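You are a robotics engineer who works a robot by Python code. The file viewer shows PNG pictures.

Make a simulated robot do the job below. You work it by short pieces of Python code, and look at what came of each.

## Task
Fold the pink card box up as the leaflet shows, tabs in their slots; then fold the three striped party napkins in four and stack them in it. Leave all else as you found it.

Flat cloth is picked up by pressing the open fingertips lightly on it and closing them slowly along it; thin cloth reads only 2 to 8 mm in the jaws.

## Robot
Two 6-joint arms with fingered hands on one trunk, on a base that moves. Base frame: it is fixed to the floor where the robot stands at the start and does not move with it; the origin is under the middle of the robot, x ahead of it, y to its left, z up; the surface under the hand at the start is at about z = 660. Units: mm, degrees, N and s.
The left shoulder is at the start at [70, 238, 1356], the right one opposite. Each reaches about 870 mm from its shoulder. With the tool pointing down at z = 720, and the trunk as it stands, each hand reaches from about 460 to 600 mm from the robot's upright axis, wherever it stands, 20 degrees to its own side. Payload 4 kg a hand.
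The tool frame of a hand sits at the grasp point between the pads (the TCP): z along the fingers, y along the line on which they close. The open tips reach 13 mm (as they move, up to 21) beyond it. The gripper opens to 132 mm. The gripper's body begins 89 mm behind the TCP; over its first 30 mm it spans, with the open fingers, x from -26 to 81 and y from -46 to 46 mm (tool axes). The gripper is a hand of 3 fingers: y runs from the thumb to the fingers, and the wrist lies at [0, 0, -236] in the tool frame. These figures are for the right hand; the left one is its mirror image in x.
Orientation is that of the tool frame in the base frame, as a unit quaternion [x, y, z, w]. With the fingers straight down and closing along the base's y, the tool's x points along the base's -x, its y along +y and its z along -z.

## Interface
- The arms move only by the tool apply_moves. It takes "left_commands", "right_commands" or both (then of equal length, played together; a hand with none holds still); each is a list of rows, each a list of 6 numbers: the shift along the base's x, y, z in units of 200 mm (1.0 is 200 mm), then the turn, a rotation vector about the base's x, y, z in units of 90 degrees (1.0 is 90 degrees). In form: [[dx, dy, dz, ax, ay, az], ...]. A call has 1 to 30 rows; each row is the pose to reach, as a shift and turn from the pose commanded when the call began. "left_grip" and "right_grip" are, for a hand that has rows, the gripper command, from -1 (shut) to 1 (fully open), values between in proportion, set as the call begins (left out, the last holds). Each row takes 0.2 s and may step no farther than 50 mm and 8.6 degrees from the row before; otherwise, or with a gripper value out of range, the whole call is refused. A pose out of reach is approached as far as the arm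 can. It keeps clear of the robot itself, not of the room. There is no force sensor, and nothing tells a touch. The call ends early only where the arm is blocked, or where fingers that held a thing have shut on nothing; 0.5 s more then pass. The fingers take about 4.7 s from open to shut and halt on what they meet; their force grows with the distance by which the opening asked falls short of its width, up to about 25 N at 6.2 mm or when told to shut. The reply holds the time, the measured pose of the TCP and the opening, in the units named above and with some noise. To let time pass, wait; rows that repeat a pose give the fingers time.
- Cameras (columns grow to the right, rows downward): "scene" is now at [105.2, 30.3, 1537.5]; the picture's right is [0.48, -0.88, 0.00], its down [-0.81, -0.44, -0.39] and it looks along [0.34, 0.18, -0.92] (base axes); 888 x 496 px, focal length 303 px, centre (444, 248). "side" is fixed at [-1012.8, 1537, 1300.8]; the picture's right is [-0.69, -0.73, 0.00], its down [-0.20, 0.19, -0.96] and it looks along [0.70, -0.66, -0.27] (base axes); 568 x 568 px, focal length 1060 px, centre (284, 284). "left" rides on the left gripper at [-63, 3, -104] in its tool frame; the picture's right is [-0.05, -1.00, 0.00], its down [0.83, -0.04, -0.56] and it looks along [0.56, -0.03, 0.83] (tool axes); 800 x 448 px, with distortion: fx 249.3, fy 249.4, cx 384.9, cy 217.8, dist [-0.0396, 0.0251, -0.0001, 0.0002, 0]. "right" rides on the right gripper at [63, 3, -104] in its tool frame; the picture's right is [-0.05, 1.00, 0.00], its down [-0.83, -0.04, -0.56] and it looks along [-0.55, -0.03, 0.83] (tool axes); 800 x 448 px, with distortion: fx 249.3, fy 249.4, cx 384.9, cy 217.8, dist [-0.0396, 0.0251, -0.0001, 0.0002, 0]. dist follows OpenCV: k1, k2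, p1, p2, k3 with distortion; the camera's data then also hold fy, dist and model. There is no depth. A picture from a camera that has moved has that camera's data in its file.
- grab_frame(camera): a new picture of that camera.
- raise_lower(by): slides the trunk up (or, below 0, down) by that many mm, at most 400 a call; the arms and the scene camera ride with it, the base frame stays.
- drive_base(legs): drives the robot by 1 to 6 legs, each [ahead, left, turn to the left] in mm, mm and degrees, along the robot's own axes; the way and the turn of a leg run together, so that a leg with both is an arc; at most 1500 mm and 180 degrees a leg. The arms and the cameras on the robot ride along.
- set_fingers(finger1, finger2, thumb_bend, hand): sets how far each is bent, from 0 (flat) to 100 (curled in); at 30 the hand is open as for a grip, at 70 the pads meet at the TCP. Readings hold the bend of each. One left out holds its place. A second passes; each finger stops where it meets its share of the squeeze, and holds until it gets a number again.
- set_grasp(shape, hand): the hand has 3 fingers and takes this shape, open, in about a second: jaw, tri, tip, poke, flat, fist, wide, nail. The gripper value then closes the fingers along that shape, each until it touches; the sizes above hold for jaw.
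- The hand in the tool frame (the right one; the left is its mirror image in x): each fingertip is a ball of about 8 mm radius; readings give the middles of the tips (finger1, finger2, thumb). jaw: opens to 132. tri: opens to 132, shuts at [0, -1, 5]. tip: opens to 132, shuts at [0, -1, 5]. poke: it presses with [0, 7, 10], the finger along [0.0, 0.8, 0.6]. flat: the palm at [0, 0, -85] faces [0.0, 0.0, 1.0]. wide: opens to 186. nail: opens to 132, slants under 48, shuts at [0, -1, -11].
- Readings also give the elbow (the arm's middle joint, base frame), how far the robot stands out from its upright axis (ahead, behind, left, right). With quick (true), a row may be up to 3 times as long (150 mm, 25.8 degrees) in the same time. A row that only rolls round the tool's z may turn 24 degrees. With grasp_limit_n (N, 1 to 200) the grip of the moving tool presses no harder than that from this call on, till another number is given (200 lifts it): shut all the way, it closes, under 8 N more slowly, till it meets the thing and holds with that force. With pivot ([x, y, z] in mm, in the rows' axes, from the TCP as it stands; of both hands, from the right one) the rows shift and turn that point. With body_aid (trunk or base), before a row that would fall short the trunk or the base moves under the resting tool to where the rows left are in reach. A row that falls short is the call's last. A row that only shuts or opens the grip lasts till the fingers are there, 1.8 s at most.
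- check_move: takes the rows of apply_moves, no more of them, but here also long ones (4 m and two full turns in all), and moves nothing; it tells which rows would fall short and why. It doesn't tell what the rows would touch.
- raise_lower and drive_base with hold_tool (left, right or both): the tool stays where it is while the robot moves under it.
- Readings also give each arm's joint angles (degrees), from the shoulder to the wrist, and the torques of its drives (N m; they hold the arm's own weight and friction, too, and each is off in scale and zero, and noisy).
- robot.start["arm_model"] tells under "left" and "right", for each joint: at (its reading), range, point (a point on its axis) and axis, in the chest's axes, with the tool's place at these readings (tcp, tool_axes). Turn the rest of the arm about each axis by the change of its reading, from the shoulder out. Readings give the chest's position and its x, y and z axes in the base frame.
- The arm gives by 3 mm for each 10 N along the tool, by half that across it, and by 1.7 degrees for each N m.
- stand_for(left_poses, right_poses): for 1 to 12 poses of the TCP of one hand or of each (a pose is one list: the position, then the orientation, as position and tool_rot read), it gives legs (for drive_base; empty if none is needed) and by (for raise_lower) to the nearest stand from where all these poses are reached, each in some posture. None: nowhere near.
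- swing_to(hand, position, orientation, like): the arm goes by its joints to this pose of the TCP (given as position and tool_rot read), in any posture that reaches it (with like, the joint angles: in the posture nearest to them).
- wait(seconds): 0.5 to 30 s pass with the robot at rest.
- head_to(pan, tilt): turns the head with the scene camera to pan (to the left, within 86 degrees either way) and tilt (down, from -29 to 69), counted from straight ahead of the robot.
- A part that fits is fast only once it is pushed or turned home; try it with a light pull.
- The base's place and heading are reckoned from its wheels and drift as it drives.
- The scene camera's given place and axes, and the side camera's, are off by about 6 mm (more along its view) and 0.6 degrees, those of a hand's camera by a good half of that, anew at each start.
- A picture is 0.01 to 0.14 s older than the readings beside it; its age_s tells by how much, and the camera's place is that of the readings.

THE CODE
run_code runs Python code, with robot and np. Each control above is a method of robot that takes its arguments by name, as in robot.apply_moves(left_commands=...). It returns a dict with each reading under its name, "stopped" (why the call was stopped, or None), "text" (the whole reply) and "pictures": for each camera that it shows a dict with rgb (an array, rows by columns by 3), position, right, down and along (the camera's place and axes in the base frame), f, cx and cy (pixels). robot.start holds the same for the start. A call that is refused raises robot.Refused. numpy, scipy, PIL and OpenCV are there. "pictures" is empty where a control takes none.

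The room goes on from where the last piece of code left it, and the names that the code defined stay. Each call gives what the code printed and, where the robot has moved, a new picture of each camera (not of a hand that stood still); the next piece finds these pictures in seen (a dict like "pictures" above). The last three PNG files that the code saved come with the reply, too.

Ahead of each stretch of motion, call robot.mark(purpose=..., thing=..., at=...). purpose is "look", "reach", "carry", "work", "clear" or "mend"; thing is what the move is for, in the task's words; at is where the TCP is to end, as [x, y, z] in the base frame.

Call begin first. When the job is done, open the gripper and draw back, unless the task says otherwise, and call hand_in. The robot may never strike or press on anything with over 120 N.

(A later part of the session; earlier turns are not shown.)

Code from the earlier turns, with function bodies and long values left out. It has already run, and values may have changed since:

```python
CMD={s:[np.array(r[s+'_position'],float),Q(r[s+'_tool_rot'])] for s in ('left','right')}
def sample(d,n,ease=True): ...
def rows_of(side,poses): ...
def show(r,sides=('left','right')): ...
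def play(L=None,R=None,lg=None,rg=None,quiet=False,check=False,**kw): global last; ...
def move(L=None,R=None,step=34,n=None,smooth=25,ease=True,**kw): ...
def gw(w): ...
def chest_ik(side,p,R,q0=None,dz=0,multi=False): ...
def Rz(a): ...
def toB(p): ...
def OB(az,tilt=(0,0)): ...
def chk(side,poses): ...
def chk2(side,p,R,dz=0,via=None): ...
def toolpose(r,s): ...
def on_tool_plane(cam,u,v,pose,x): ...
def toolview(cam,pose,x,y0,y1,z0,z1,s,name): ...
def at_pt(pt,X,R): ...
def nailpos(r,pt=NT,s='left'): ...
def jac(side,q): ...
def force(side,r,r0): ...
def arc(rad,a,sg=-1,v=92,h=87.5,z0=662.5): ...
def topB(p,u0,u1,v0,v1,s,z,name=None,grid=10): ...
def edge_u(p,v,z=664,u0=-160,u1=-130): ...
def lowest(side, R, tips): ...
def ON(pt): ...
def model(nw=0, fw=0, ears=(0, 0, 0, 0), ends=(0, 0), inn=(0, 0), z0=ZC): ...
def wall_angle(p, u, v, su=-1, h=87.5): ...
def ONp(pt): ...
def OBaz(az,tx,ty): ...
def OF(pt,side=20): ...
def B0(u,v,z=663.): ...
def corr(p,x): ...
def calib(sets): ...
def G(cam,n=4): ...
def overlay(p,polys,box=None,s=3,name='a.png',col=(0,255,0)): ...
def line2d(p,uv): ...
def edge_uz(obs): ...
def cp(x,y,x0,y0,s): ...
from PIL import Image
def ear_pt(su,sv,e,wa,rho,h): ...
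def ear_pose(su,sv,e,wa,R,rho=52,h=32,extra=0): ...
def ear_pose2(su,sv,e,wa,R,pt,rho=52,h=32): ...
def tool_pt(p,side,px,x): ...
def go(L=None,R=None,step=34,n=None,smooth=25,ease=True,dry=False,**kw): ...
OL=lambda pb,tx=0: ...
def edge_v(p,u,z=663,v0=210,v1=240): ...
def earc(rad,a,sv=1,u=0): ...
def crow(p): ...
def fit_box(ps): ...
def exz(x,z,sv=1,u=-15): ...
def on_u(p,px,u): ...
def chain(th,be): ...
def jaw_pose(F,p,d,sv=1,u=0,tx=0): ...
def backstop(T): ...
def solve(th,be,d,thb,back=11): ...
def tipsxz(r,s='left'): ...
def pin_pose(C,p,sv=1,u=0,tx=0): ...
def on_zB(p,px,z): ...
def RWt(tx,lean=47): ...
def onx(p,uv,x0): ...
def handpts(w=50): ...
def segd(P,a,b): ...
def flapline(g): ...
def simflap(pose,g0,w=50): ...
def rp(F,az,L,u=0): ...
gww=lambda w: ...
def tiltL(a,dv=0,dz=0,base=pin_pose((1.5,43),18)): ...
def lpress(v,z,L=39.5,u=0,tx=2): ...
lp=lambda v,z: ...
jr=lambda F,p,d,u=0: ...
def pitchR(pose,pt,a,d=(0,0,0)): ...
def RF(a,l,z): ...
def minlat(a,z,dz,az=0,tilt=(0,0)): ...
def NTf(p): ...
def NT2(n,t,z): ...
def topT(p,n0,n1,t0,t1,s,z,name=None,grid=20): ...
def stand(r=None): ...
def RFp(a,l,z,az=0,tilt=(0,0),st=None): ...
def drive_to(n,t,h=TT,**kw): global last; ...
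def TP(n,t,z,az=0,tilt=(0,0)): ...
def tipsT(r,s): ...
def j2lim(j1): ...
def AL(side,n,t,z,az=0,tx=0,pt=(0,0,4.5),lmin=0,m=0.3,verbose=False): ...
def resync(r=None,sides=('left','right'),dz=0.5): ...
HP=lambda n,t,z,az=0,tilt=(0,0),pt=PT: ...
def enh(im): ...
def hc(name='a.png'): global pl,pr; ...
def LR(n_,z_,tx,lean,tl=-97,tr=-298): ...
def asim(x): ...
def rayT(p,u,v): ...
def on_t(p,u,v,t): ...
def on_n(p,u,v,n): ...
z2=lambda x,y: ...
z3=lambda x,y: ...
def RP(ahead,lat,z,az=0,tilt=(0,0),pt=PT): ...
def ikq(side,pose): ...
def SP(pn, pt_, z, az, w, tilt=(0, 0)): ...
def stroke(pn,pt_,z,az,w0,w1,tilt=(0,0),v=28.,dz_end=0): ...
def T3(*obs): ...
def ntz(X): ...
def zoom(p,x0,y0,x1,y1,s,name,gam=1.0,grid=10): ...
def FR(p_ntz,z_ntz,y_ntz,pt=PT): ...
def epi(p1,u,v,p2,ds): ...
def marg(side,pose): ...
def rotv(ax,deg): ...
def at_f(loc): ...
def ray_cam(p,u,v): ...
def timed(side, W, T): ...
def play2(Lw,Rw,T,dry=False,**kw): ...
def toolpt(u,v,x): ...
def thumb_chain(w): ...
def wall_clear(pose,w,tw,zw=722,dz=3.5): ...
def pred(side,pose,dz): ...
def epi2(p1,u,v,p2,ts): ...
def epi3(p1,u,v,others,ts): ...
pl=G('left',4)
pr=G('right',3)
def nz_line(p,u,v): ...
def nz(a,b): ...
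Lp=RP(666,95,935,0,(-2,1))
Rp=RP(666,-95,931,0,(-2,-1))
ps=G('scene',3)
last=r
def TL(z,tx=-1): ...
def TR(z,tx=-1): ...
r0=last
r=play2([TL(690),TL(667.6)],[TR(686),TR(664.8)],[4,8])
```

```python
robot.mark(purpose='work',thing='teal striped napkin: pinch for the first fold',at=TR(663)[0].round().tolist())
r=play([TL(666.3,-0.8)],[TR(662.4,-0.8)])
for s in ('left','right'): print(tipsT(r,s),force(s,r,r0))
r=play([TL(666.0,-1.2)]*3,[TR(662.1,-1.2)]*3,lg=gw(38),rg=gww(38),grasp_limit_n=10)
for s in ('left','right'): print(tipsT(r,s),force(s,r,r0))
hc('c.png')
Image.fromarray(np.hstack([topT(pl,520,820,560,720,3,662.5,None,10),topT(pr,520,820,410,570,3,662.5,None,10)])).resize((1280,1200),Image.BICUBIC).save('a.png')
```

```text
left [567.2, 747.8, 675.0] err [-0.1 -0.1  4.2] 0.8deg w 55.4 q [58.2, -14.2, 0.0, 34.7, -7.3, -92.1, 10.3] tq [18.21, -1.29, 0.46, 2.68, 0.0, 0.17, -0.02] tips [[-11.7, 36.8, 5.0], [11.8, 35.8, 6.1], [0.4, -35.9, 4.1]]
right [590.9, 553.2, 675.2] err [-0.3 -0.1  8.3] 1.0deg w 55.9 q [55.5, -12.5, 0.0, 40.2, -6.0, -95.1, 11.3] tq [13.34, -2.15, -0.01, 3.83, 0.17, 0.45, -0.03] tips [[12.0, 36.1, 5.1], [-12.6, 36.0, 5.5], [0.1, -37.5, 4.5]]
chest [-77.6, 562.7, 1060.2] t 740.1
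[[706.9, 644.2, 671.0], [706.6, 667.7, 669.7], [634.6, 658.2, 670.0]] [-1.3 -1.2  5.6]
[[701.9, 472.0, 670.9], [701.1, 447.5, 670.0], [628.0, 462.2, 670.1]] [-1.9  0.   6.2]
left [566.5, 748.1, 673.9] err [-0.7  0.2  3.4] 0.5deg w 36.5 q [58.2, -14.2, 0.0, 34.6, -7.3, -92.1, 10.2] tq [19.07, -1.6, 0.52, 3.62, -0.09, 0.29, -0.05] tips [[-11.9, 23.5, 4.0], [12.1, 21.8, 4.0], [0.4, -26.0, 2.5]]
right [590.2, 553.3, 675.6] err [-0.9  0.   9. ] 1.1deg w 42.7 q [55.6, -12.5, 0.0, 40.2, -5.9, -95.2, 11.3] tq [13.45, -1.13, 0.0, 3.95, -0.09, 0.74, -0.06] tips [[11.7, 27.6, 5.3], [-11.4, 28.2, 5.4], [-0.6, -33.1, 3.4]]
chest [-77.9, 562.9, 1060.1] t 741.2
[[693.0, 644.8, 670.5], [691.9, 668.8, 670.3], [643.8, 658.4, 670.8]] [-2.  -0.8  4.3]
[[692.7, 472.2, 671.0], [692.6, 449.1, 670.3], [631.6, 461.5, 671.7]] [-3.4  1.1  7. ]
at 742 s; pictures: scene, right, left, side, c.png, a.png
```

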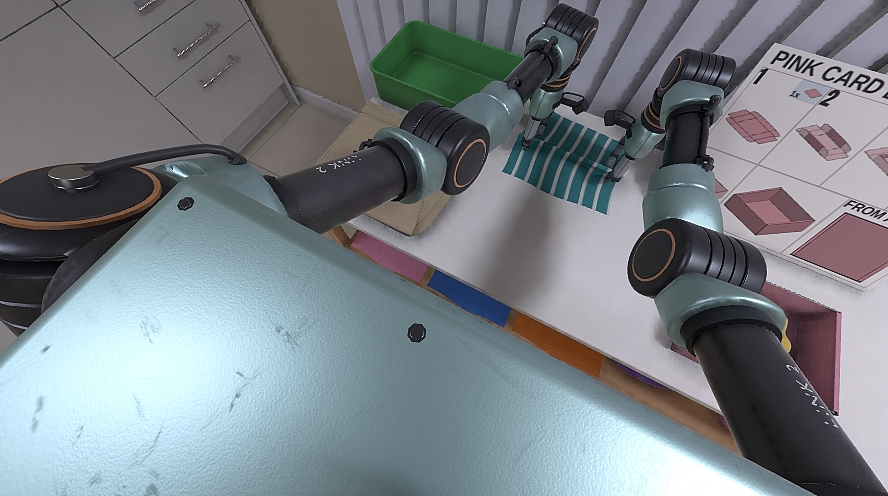

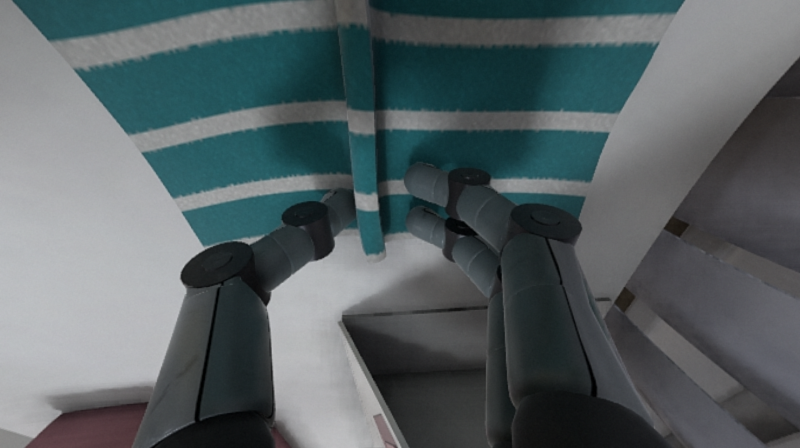

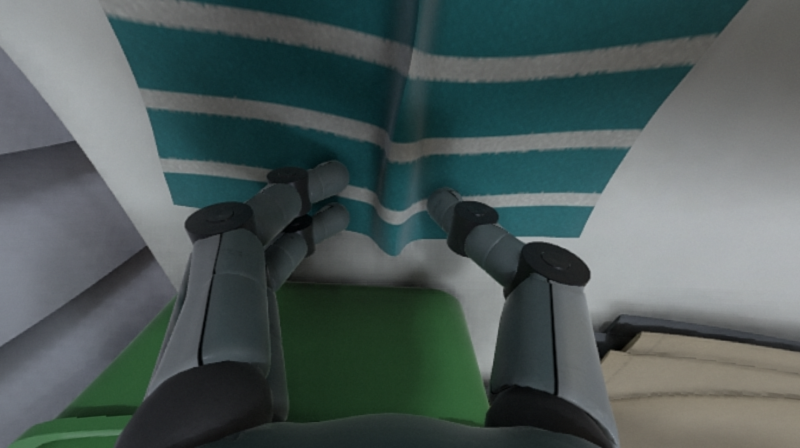

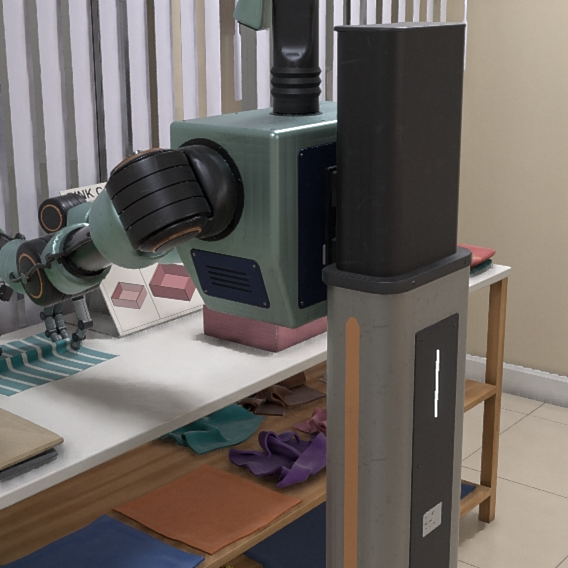

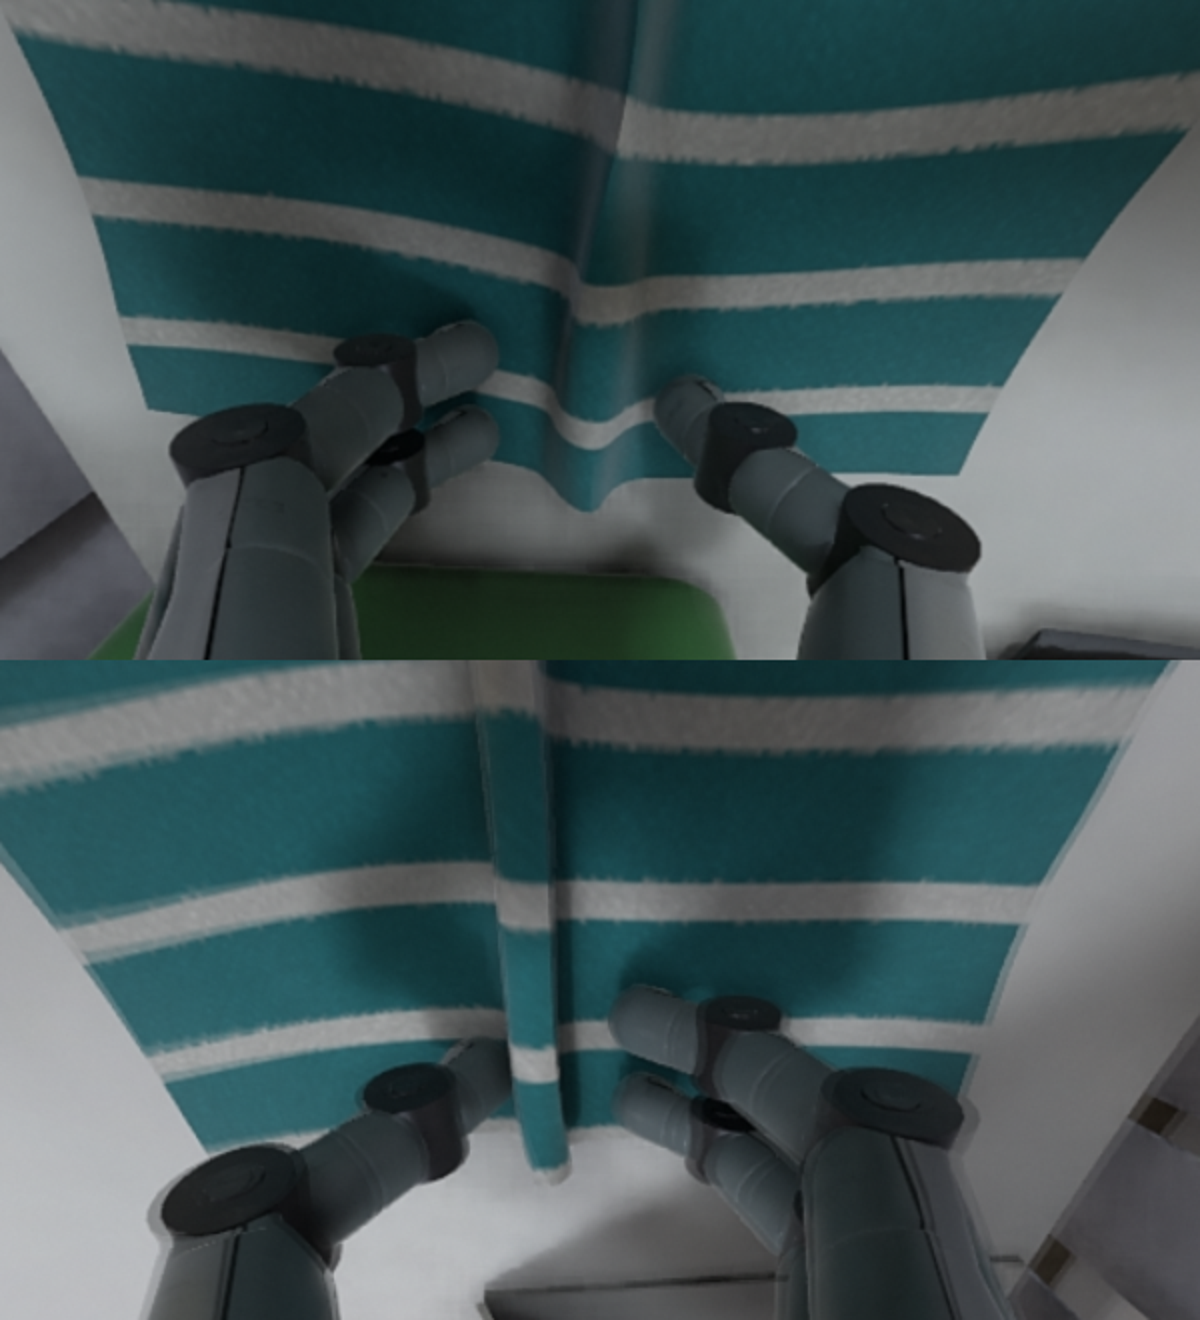

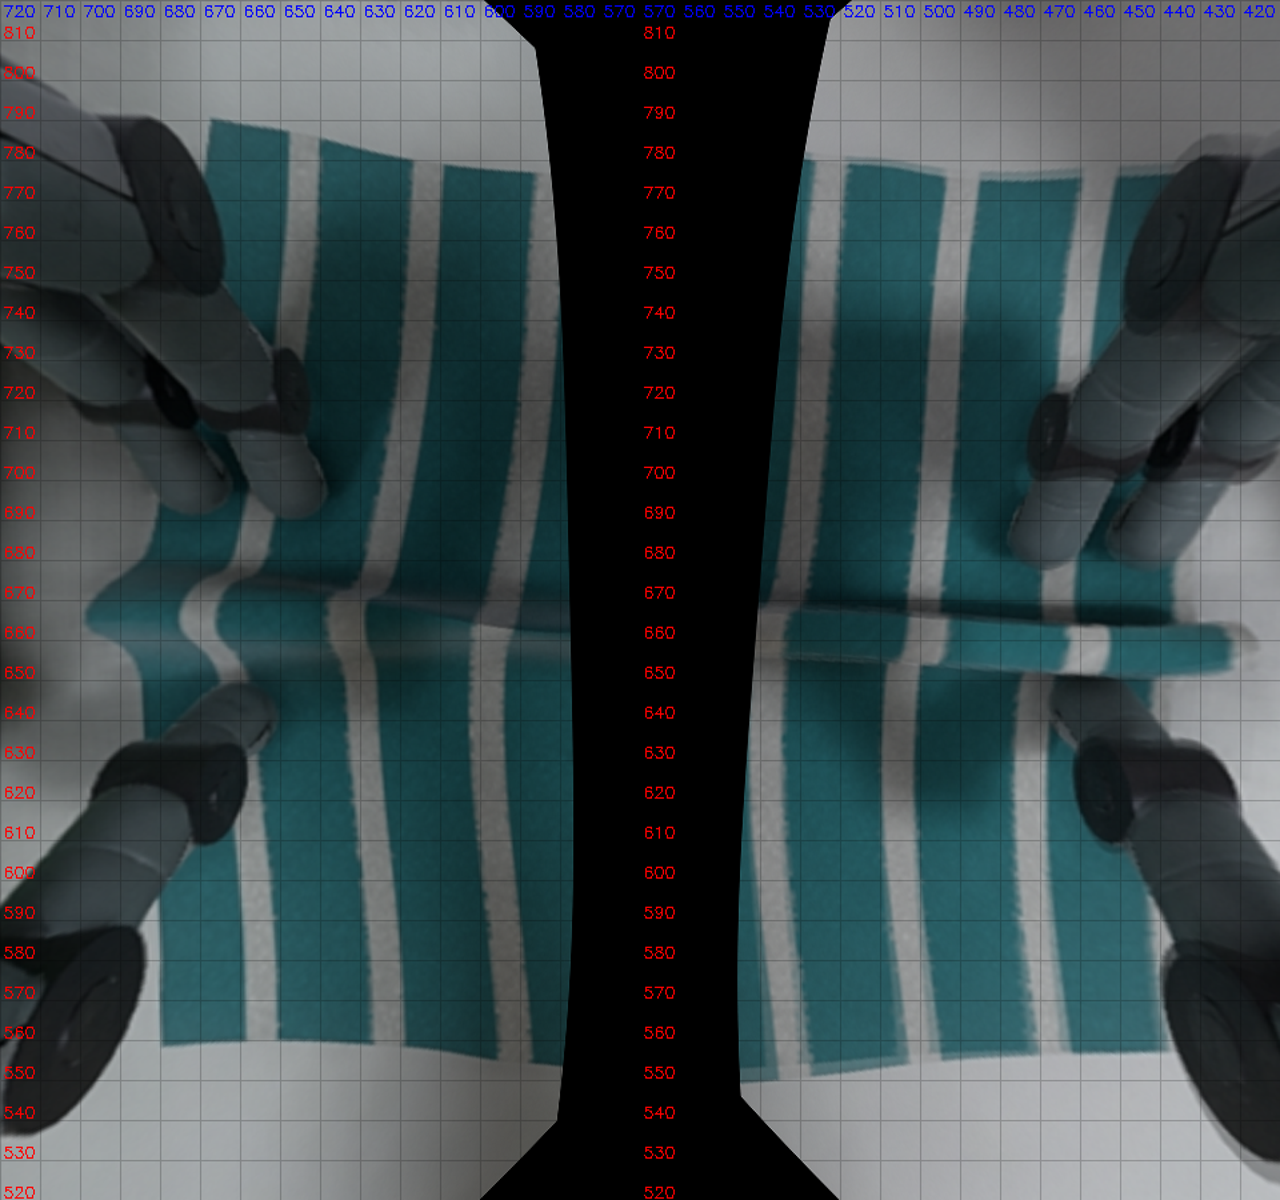

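```python
r=play([TL(665.2,-2.2)]*3,[TR(662.2,-2.4)]*3,lg=gw(18),rg=gww(18),grasp_limit_n=10)
for s in ('left','right'): print(tipsT(r,s),force(s,r,r0))
hc('c.png')
Image.fromarray(np.hstack([topT(pl,520,820,560,720,3,662.5,None,10),topT(pr,520,820,410,570,3,662.5,None,10)])).resize((1280,1200),Image.BICUBIC).save('a.png')
```

```text
left [567.0, 748.0, 671.8] err [-0.2  0.1  2.1] 0.8deg w 18.1 q [55.6, -14.5, 0.0, 39.0, -8.4, -92.5, 9.9] tq [18.57, -2.21, 0.56, 3.48, -0.09, 0.14, -0.07] tips [[-11.7, 11.7, 2.7], [12.5, 11.2, 2.7], [0.5, -9.9, 0.1]]
right [590.9, 552.7, 672.8] err [-0.1 -0.6  6.1] 0.9deg w 15.4 q [52.8, -12.9, 0.0, 44.8, -7.1, -95.3, 10.9] tq [13.77, -2.97, 0.01, 5.17, 0.05, -0.15, -0.02] tips [[11.7, 7.9, 3.0], [-12.1, 8.9, 2.6], [0.6, -10.9, 1.2]]
chest [-76.6, 562.9, 1060.0] t 743.4
[[681.7, 645.2, 669.7], [681.8, 669.4, 669.6], [660.3, 657.9, 671.2]] [-1.1 -0.2  4.4]
[[673.7, 472.0, 670.4], [673.9, 448.1, 670.3], [654.5, 461.4, 671.1]] [ 0.4 -0.3  3.1]
at 744 s; pictures: scene, right, left, side, c.png, a.png
```

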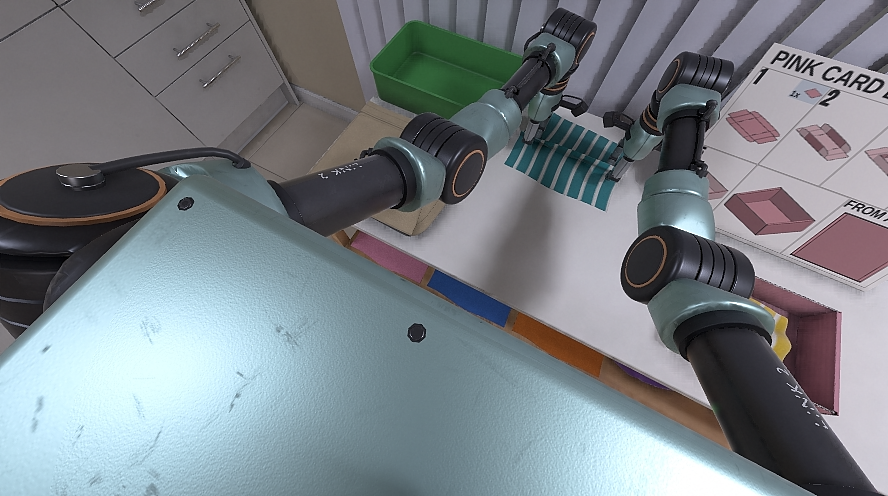

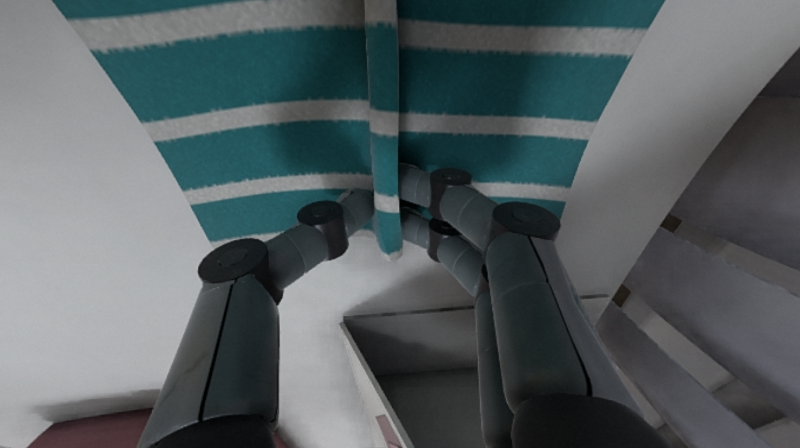

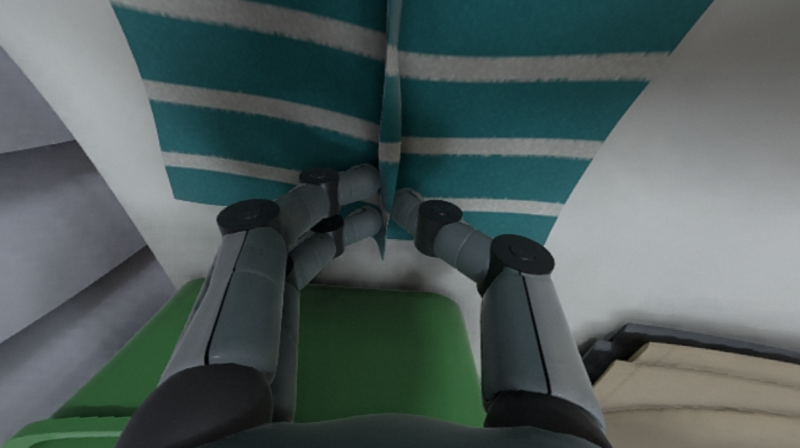

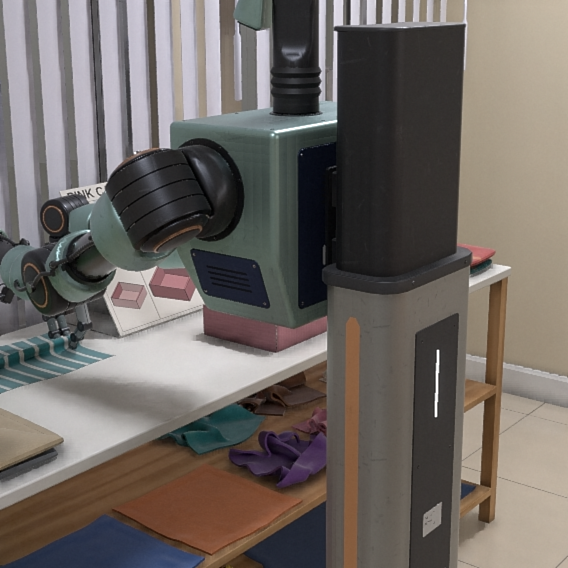

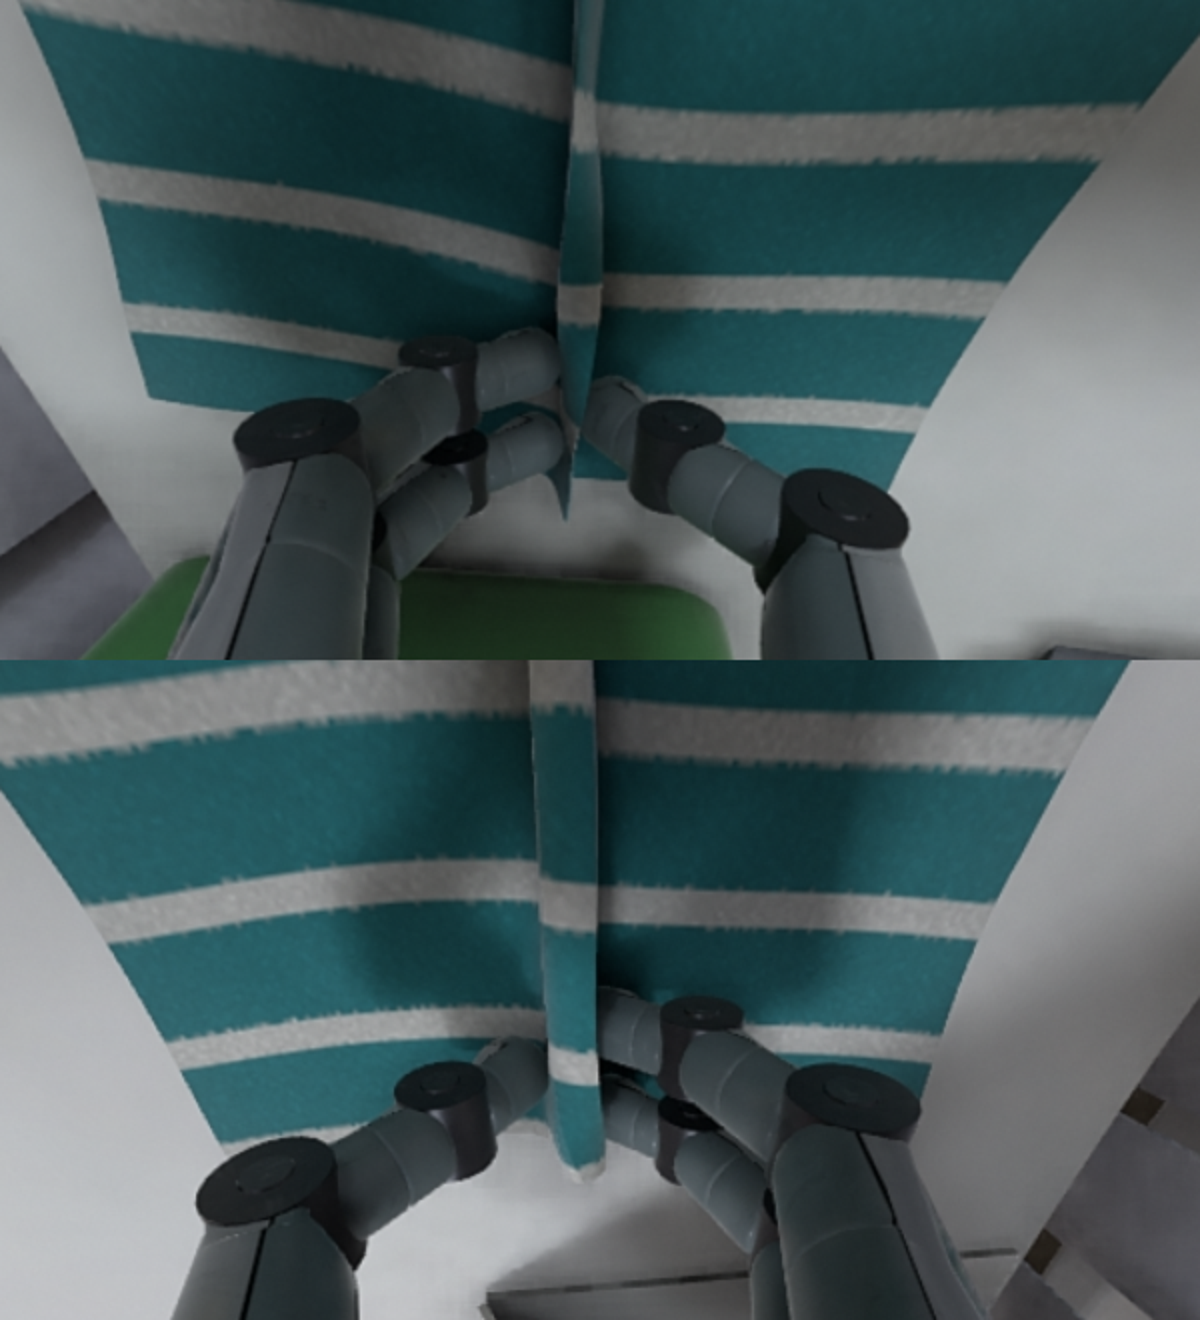

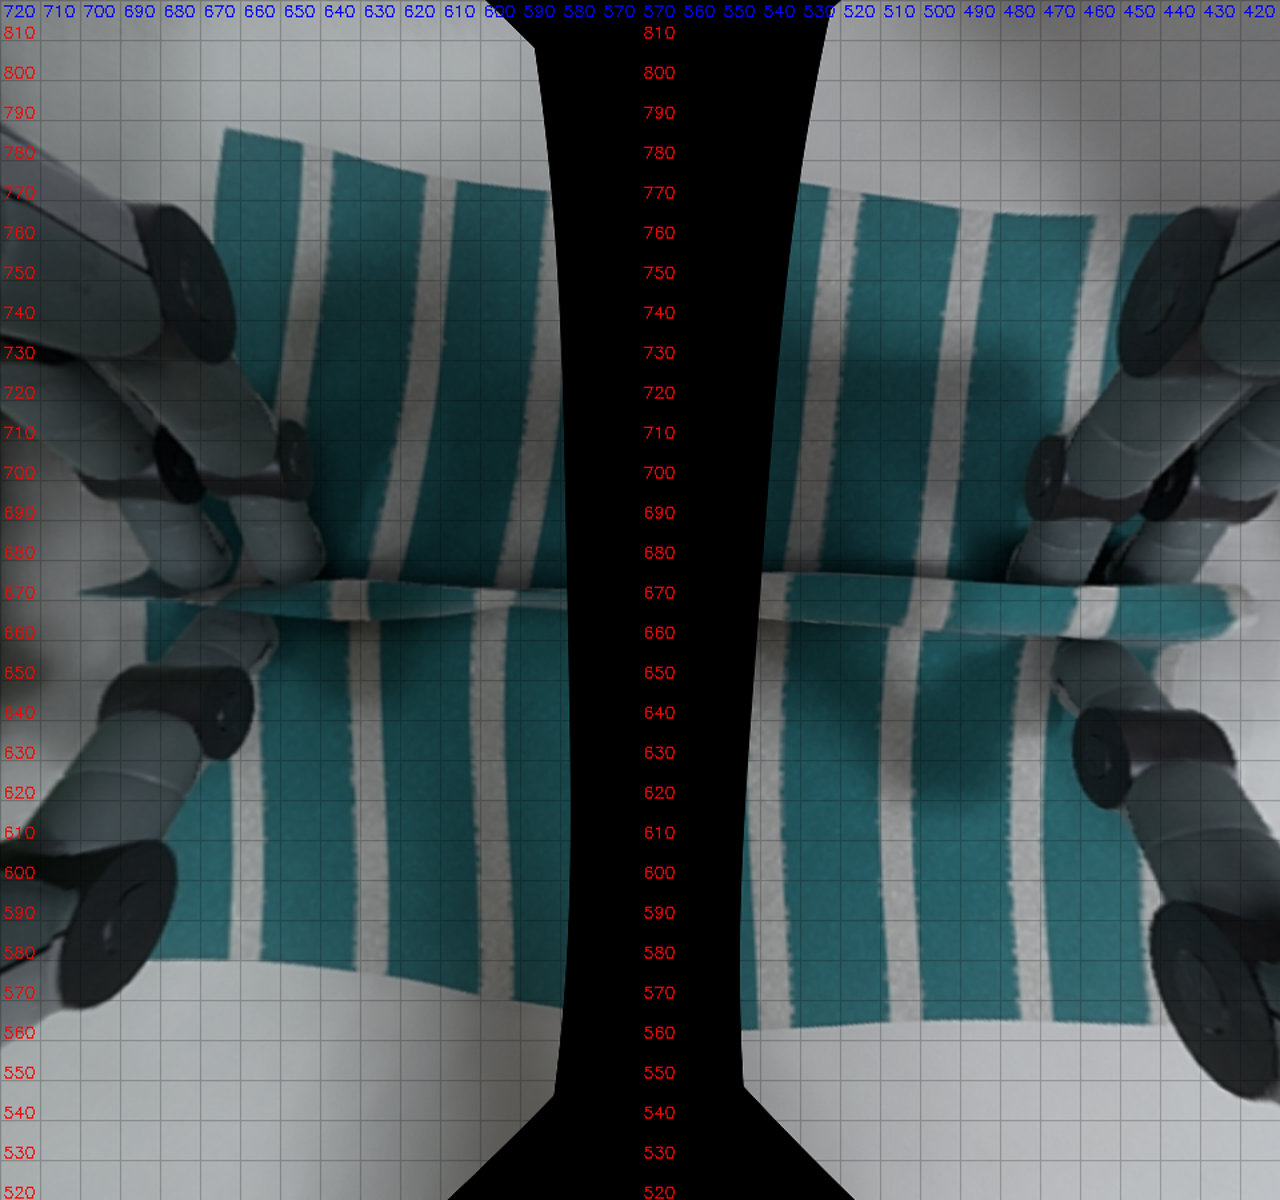

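```python
def TL(z,tx=-1,n=670.5): return HP(n,657,z,-2,(tx,0.3))
robot.mark(purpose='mend',thing='teal striped napkin: left pinch anew, on the middle line',at=TL(666)[0].round().tolist())
r=play(L=[TL(665.2,-1.6,668.5),TL(665.2,-1.2,666),TL(665.3,-0.8,663.5),TL(665.5,-0.5,661.5),TL(665.6,-0.3,660.5),TL(665.6,-0.3,660.5)],lg=gw(47))
print(tipsT(r,'left'),force('left',r,r0))
hc('c.png')
Image.fromarray(np.hstack([topT(pl,520,820,560,720,3,662.5,None,10),topT(pr,520,820,410,570,3,662.5,None,10)])).resize((1280,1200),Image.BICUBIC).save('a.png')
```

```text
left [557.3, 746.0, 673.3] err [-0.1 -0.5  3.2] 1.1deg w 36.2 q [54.8, -14.6, 0.0, 40.7, -8.0, -95.2, 9.9] tq [17.68, -2.68, 0.51, 3.3, -0.05, 0.09, -0.05] tips [[-12.3, 21.8, 3.7], [12.3, 24.0, 3.5], [0.3, -23.2, 1.5]]
chest [-77.2, 562.9, 1060.1] t 745.5
[[681.9, 643.8, 670.1], [684.6, 668.3, 670.1], [637.1, 657.4, 671.4]] [-0.7  0.5  5.5]
at 746 s; pictures: scene, left, side, c.png, a.png
```

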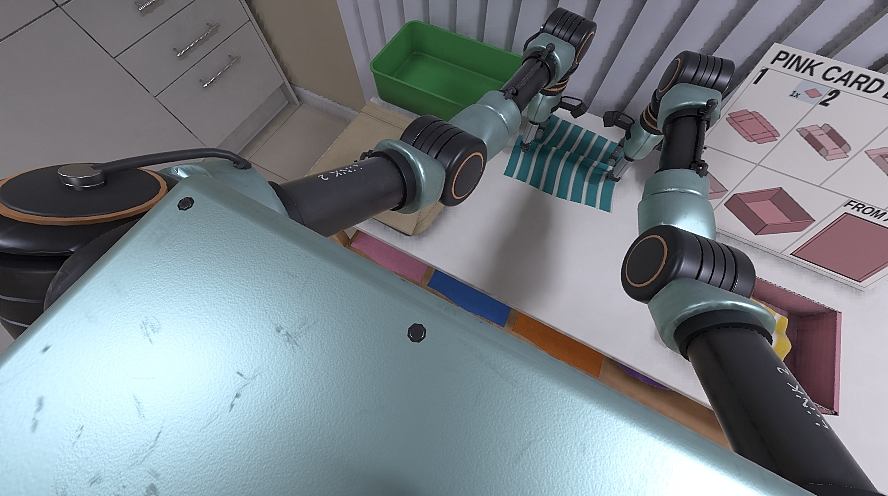

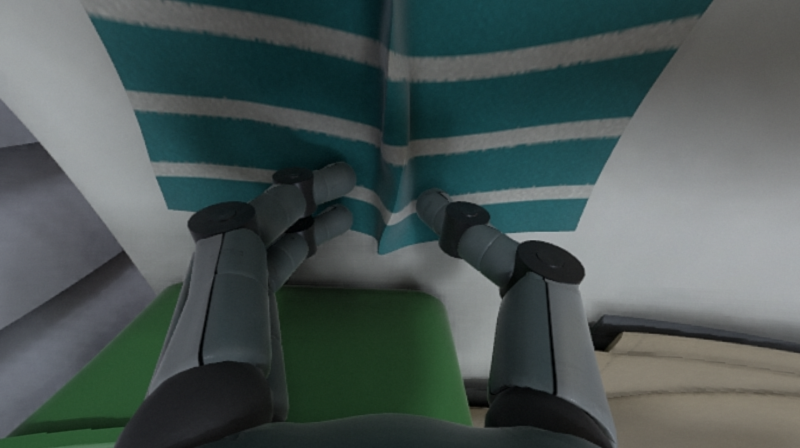

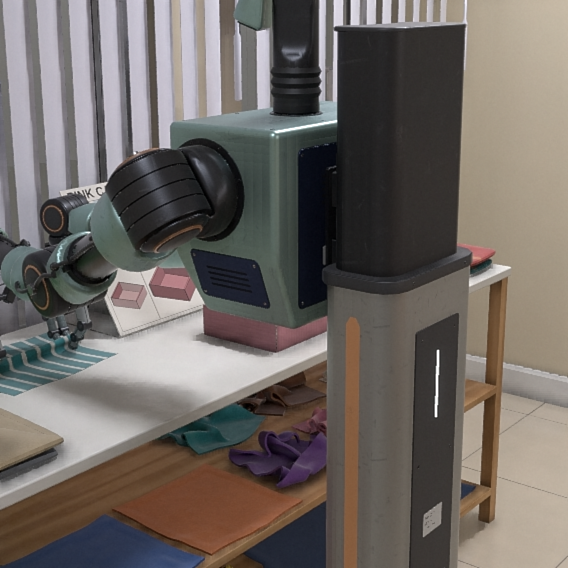

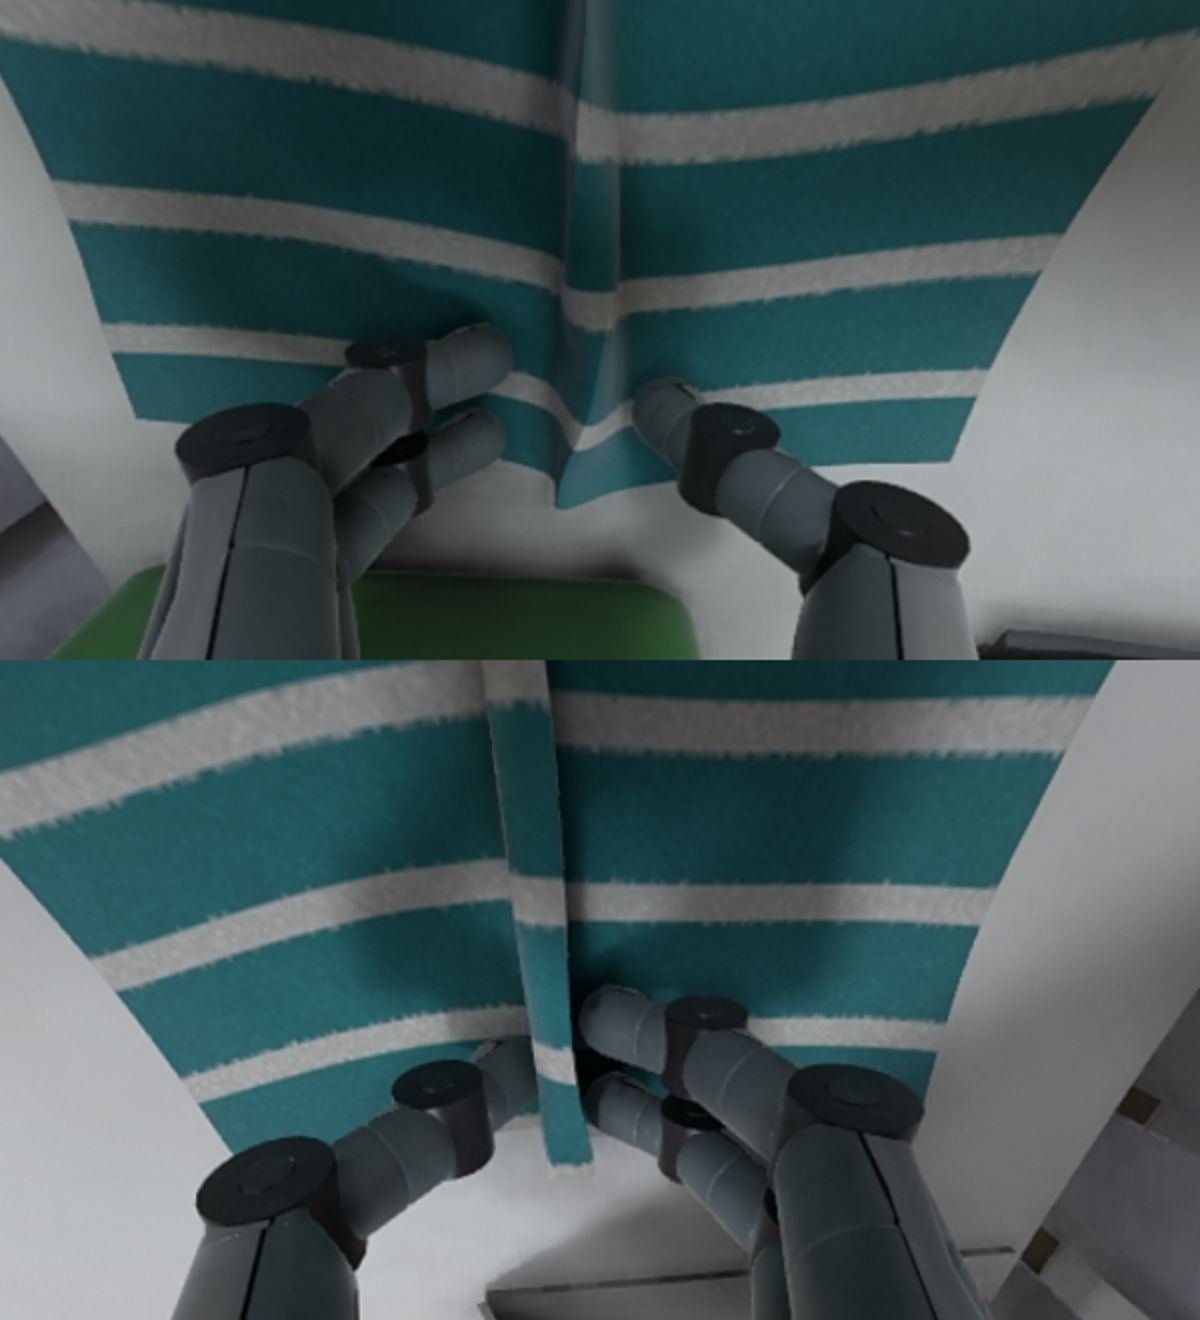

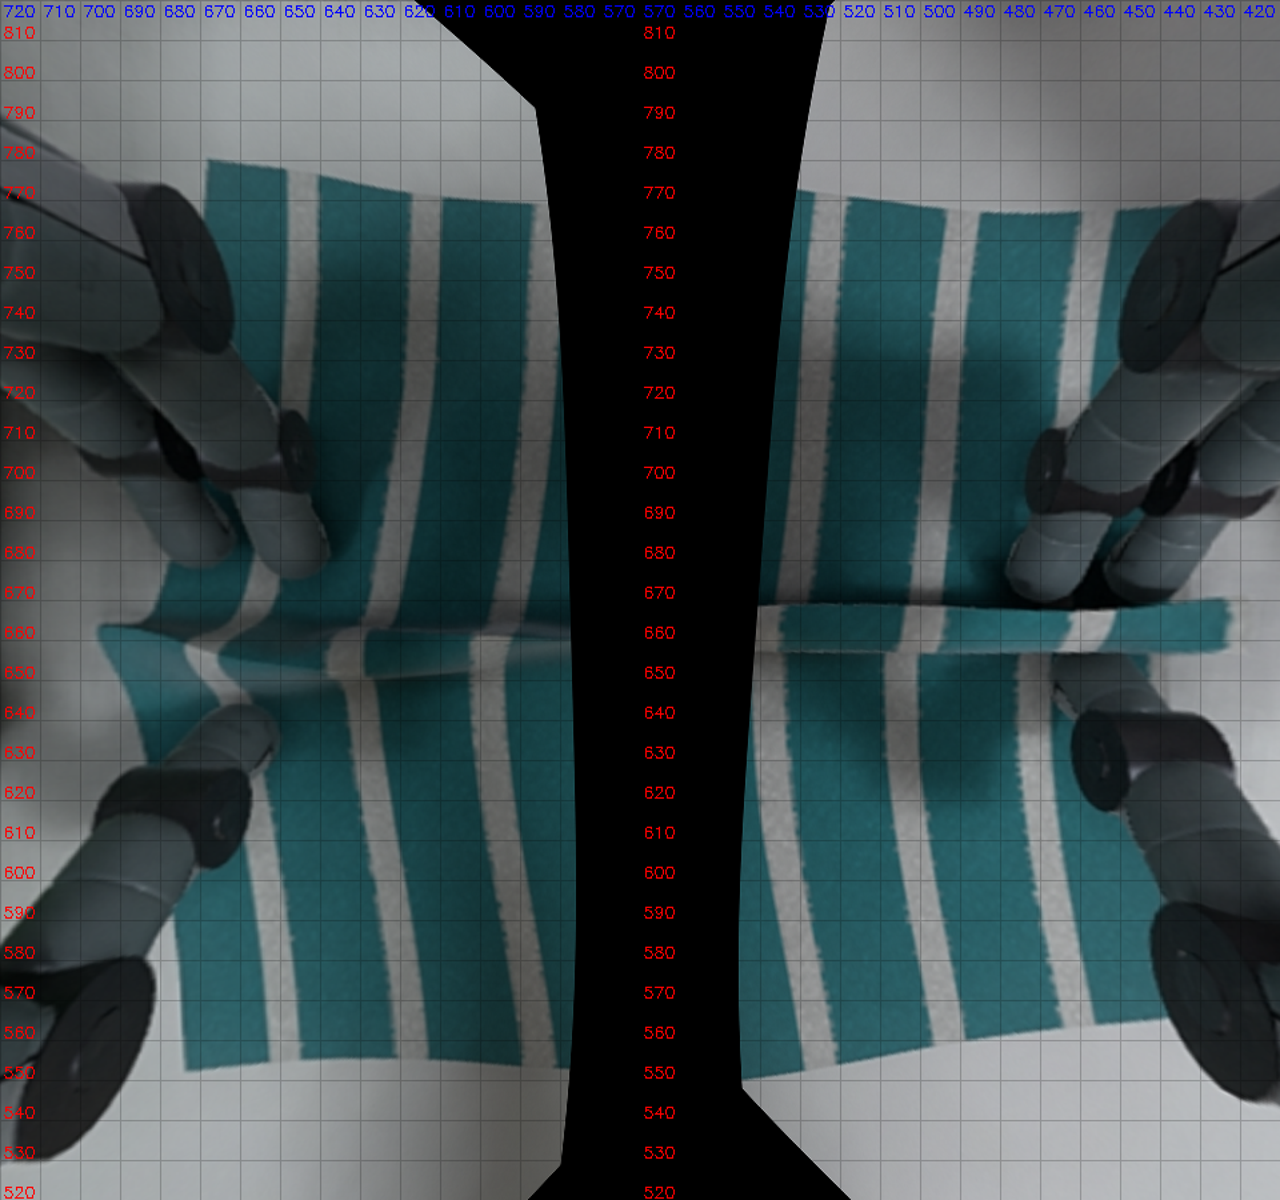

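```python
Lw=[TL(673,-0.3,661.5),TL(674,0,666),TL(672,0.4,667.2),TL(666,0.6,667.2),TL(664.6,0.6,667.2)]
r=play(L=Lw,R=[TR(662.2,-2.4)]*5,rg=-1,grasp_limit_n=10)
for s in ('left','right'): print(tipsT(r,s),force(s,r,r0))
pa=G('left',2)
r=play(L=[TL(664.2,0.4,667.2)]*4,lg=gw(26))
print(tipsT(r,'left'),force('left',r,r0))
hc('c.png')
Image.fromarray(np.hstack([topT(pa,520,820,560,720,3,662.5,None,10),topT(pl,520,820,560,720,3,662.5,None,10),topT(pr,520,820,410,570,3,662.5,None,10)])).resize((1800,1125),Image.BICUBIC).save('a.png')
```

```text
left [565.1, 747.7, 674.5] err [1.  0.3 5.4] 1.2deg w 46.7 q [59.3, -14.1, 0.0, 32.6, -7.0, -92.1, 10.6] tq [16.06, -1.47, 0.49, 2.03, 0.21, 0.33, -0.03] tips [[-12.0, 30.2, 4.8], [12.5, 30.1, 5.2], [-0.3, -33.0, 4.3]]
right [589.9, 553.2, 673.4] err [-1.1 -0.1  6.7] 0.9deg w 7.0 q [52.8, -12.9, 0.0, 44.7, -7.1, -95.3, 10.9] tq [14.43, -2.08, -0.06, 4.71, 0.09, -0.04, -0.01] tips [[11.8, 4.2, 2.5], [-11.8, 5.8, 2.7], [-0.3, -7.7, 1.2]]
chest [-77.8, 562.9, 1060.2] t 747.0
[[698.2, 644.4, 670.0], [698.7, 668.9, 669.4], [635.3, 657.5, 670.0]] [-2.1 -0.4  9.5]
[[669.0, 472.8, 671.3], [670.0, 449.2, 670.7], [656.7, 461.0, 671.8]] [-0.2  0.7  3. ]
left [566.0, 747.6, 671.9] err [1.9 0.2 3.2] 1.2deg w 22.4 q [59.0, -14.1, 0.0, 32.8, -7.0, -91.8, 10.6] tq [17.56, -2.12, 0.5, 2.47, 0.1, -0.33, -0.01] tips [[-11.5, 14.7, 2.8], [11.9, 14.4, 2.0], [-0.1, -12.9, 0.9]]
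chest [-76.9, 563.0, 1060.1] t 748.8
[[683.6, 645.1, 669.3], [683.8, 668.5, 670.0], [656.2, 657.1, 670.9]] [ 0.9 -0.5  5.1]
at 749 s; pictures: scene, right, left, side, c.png, a.png
```

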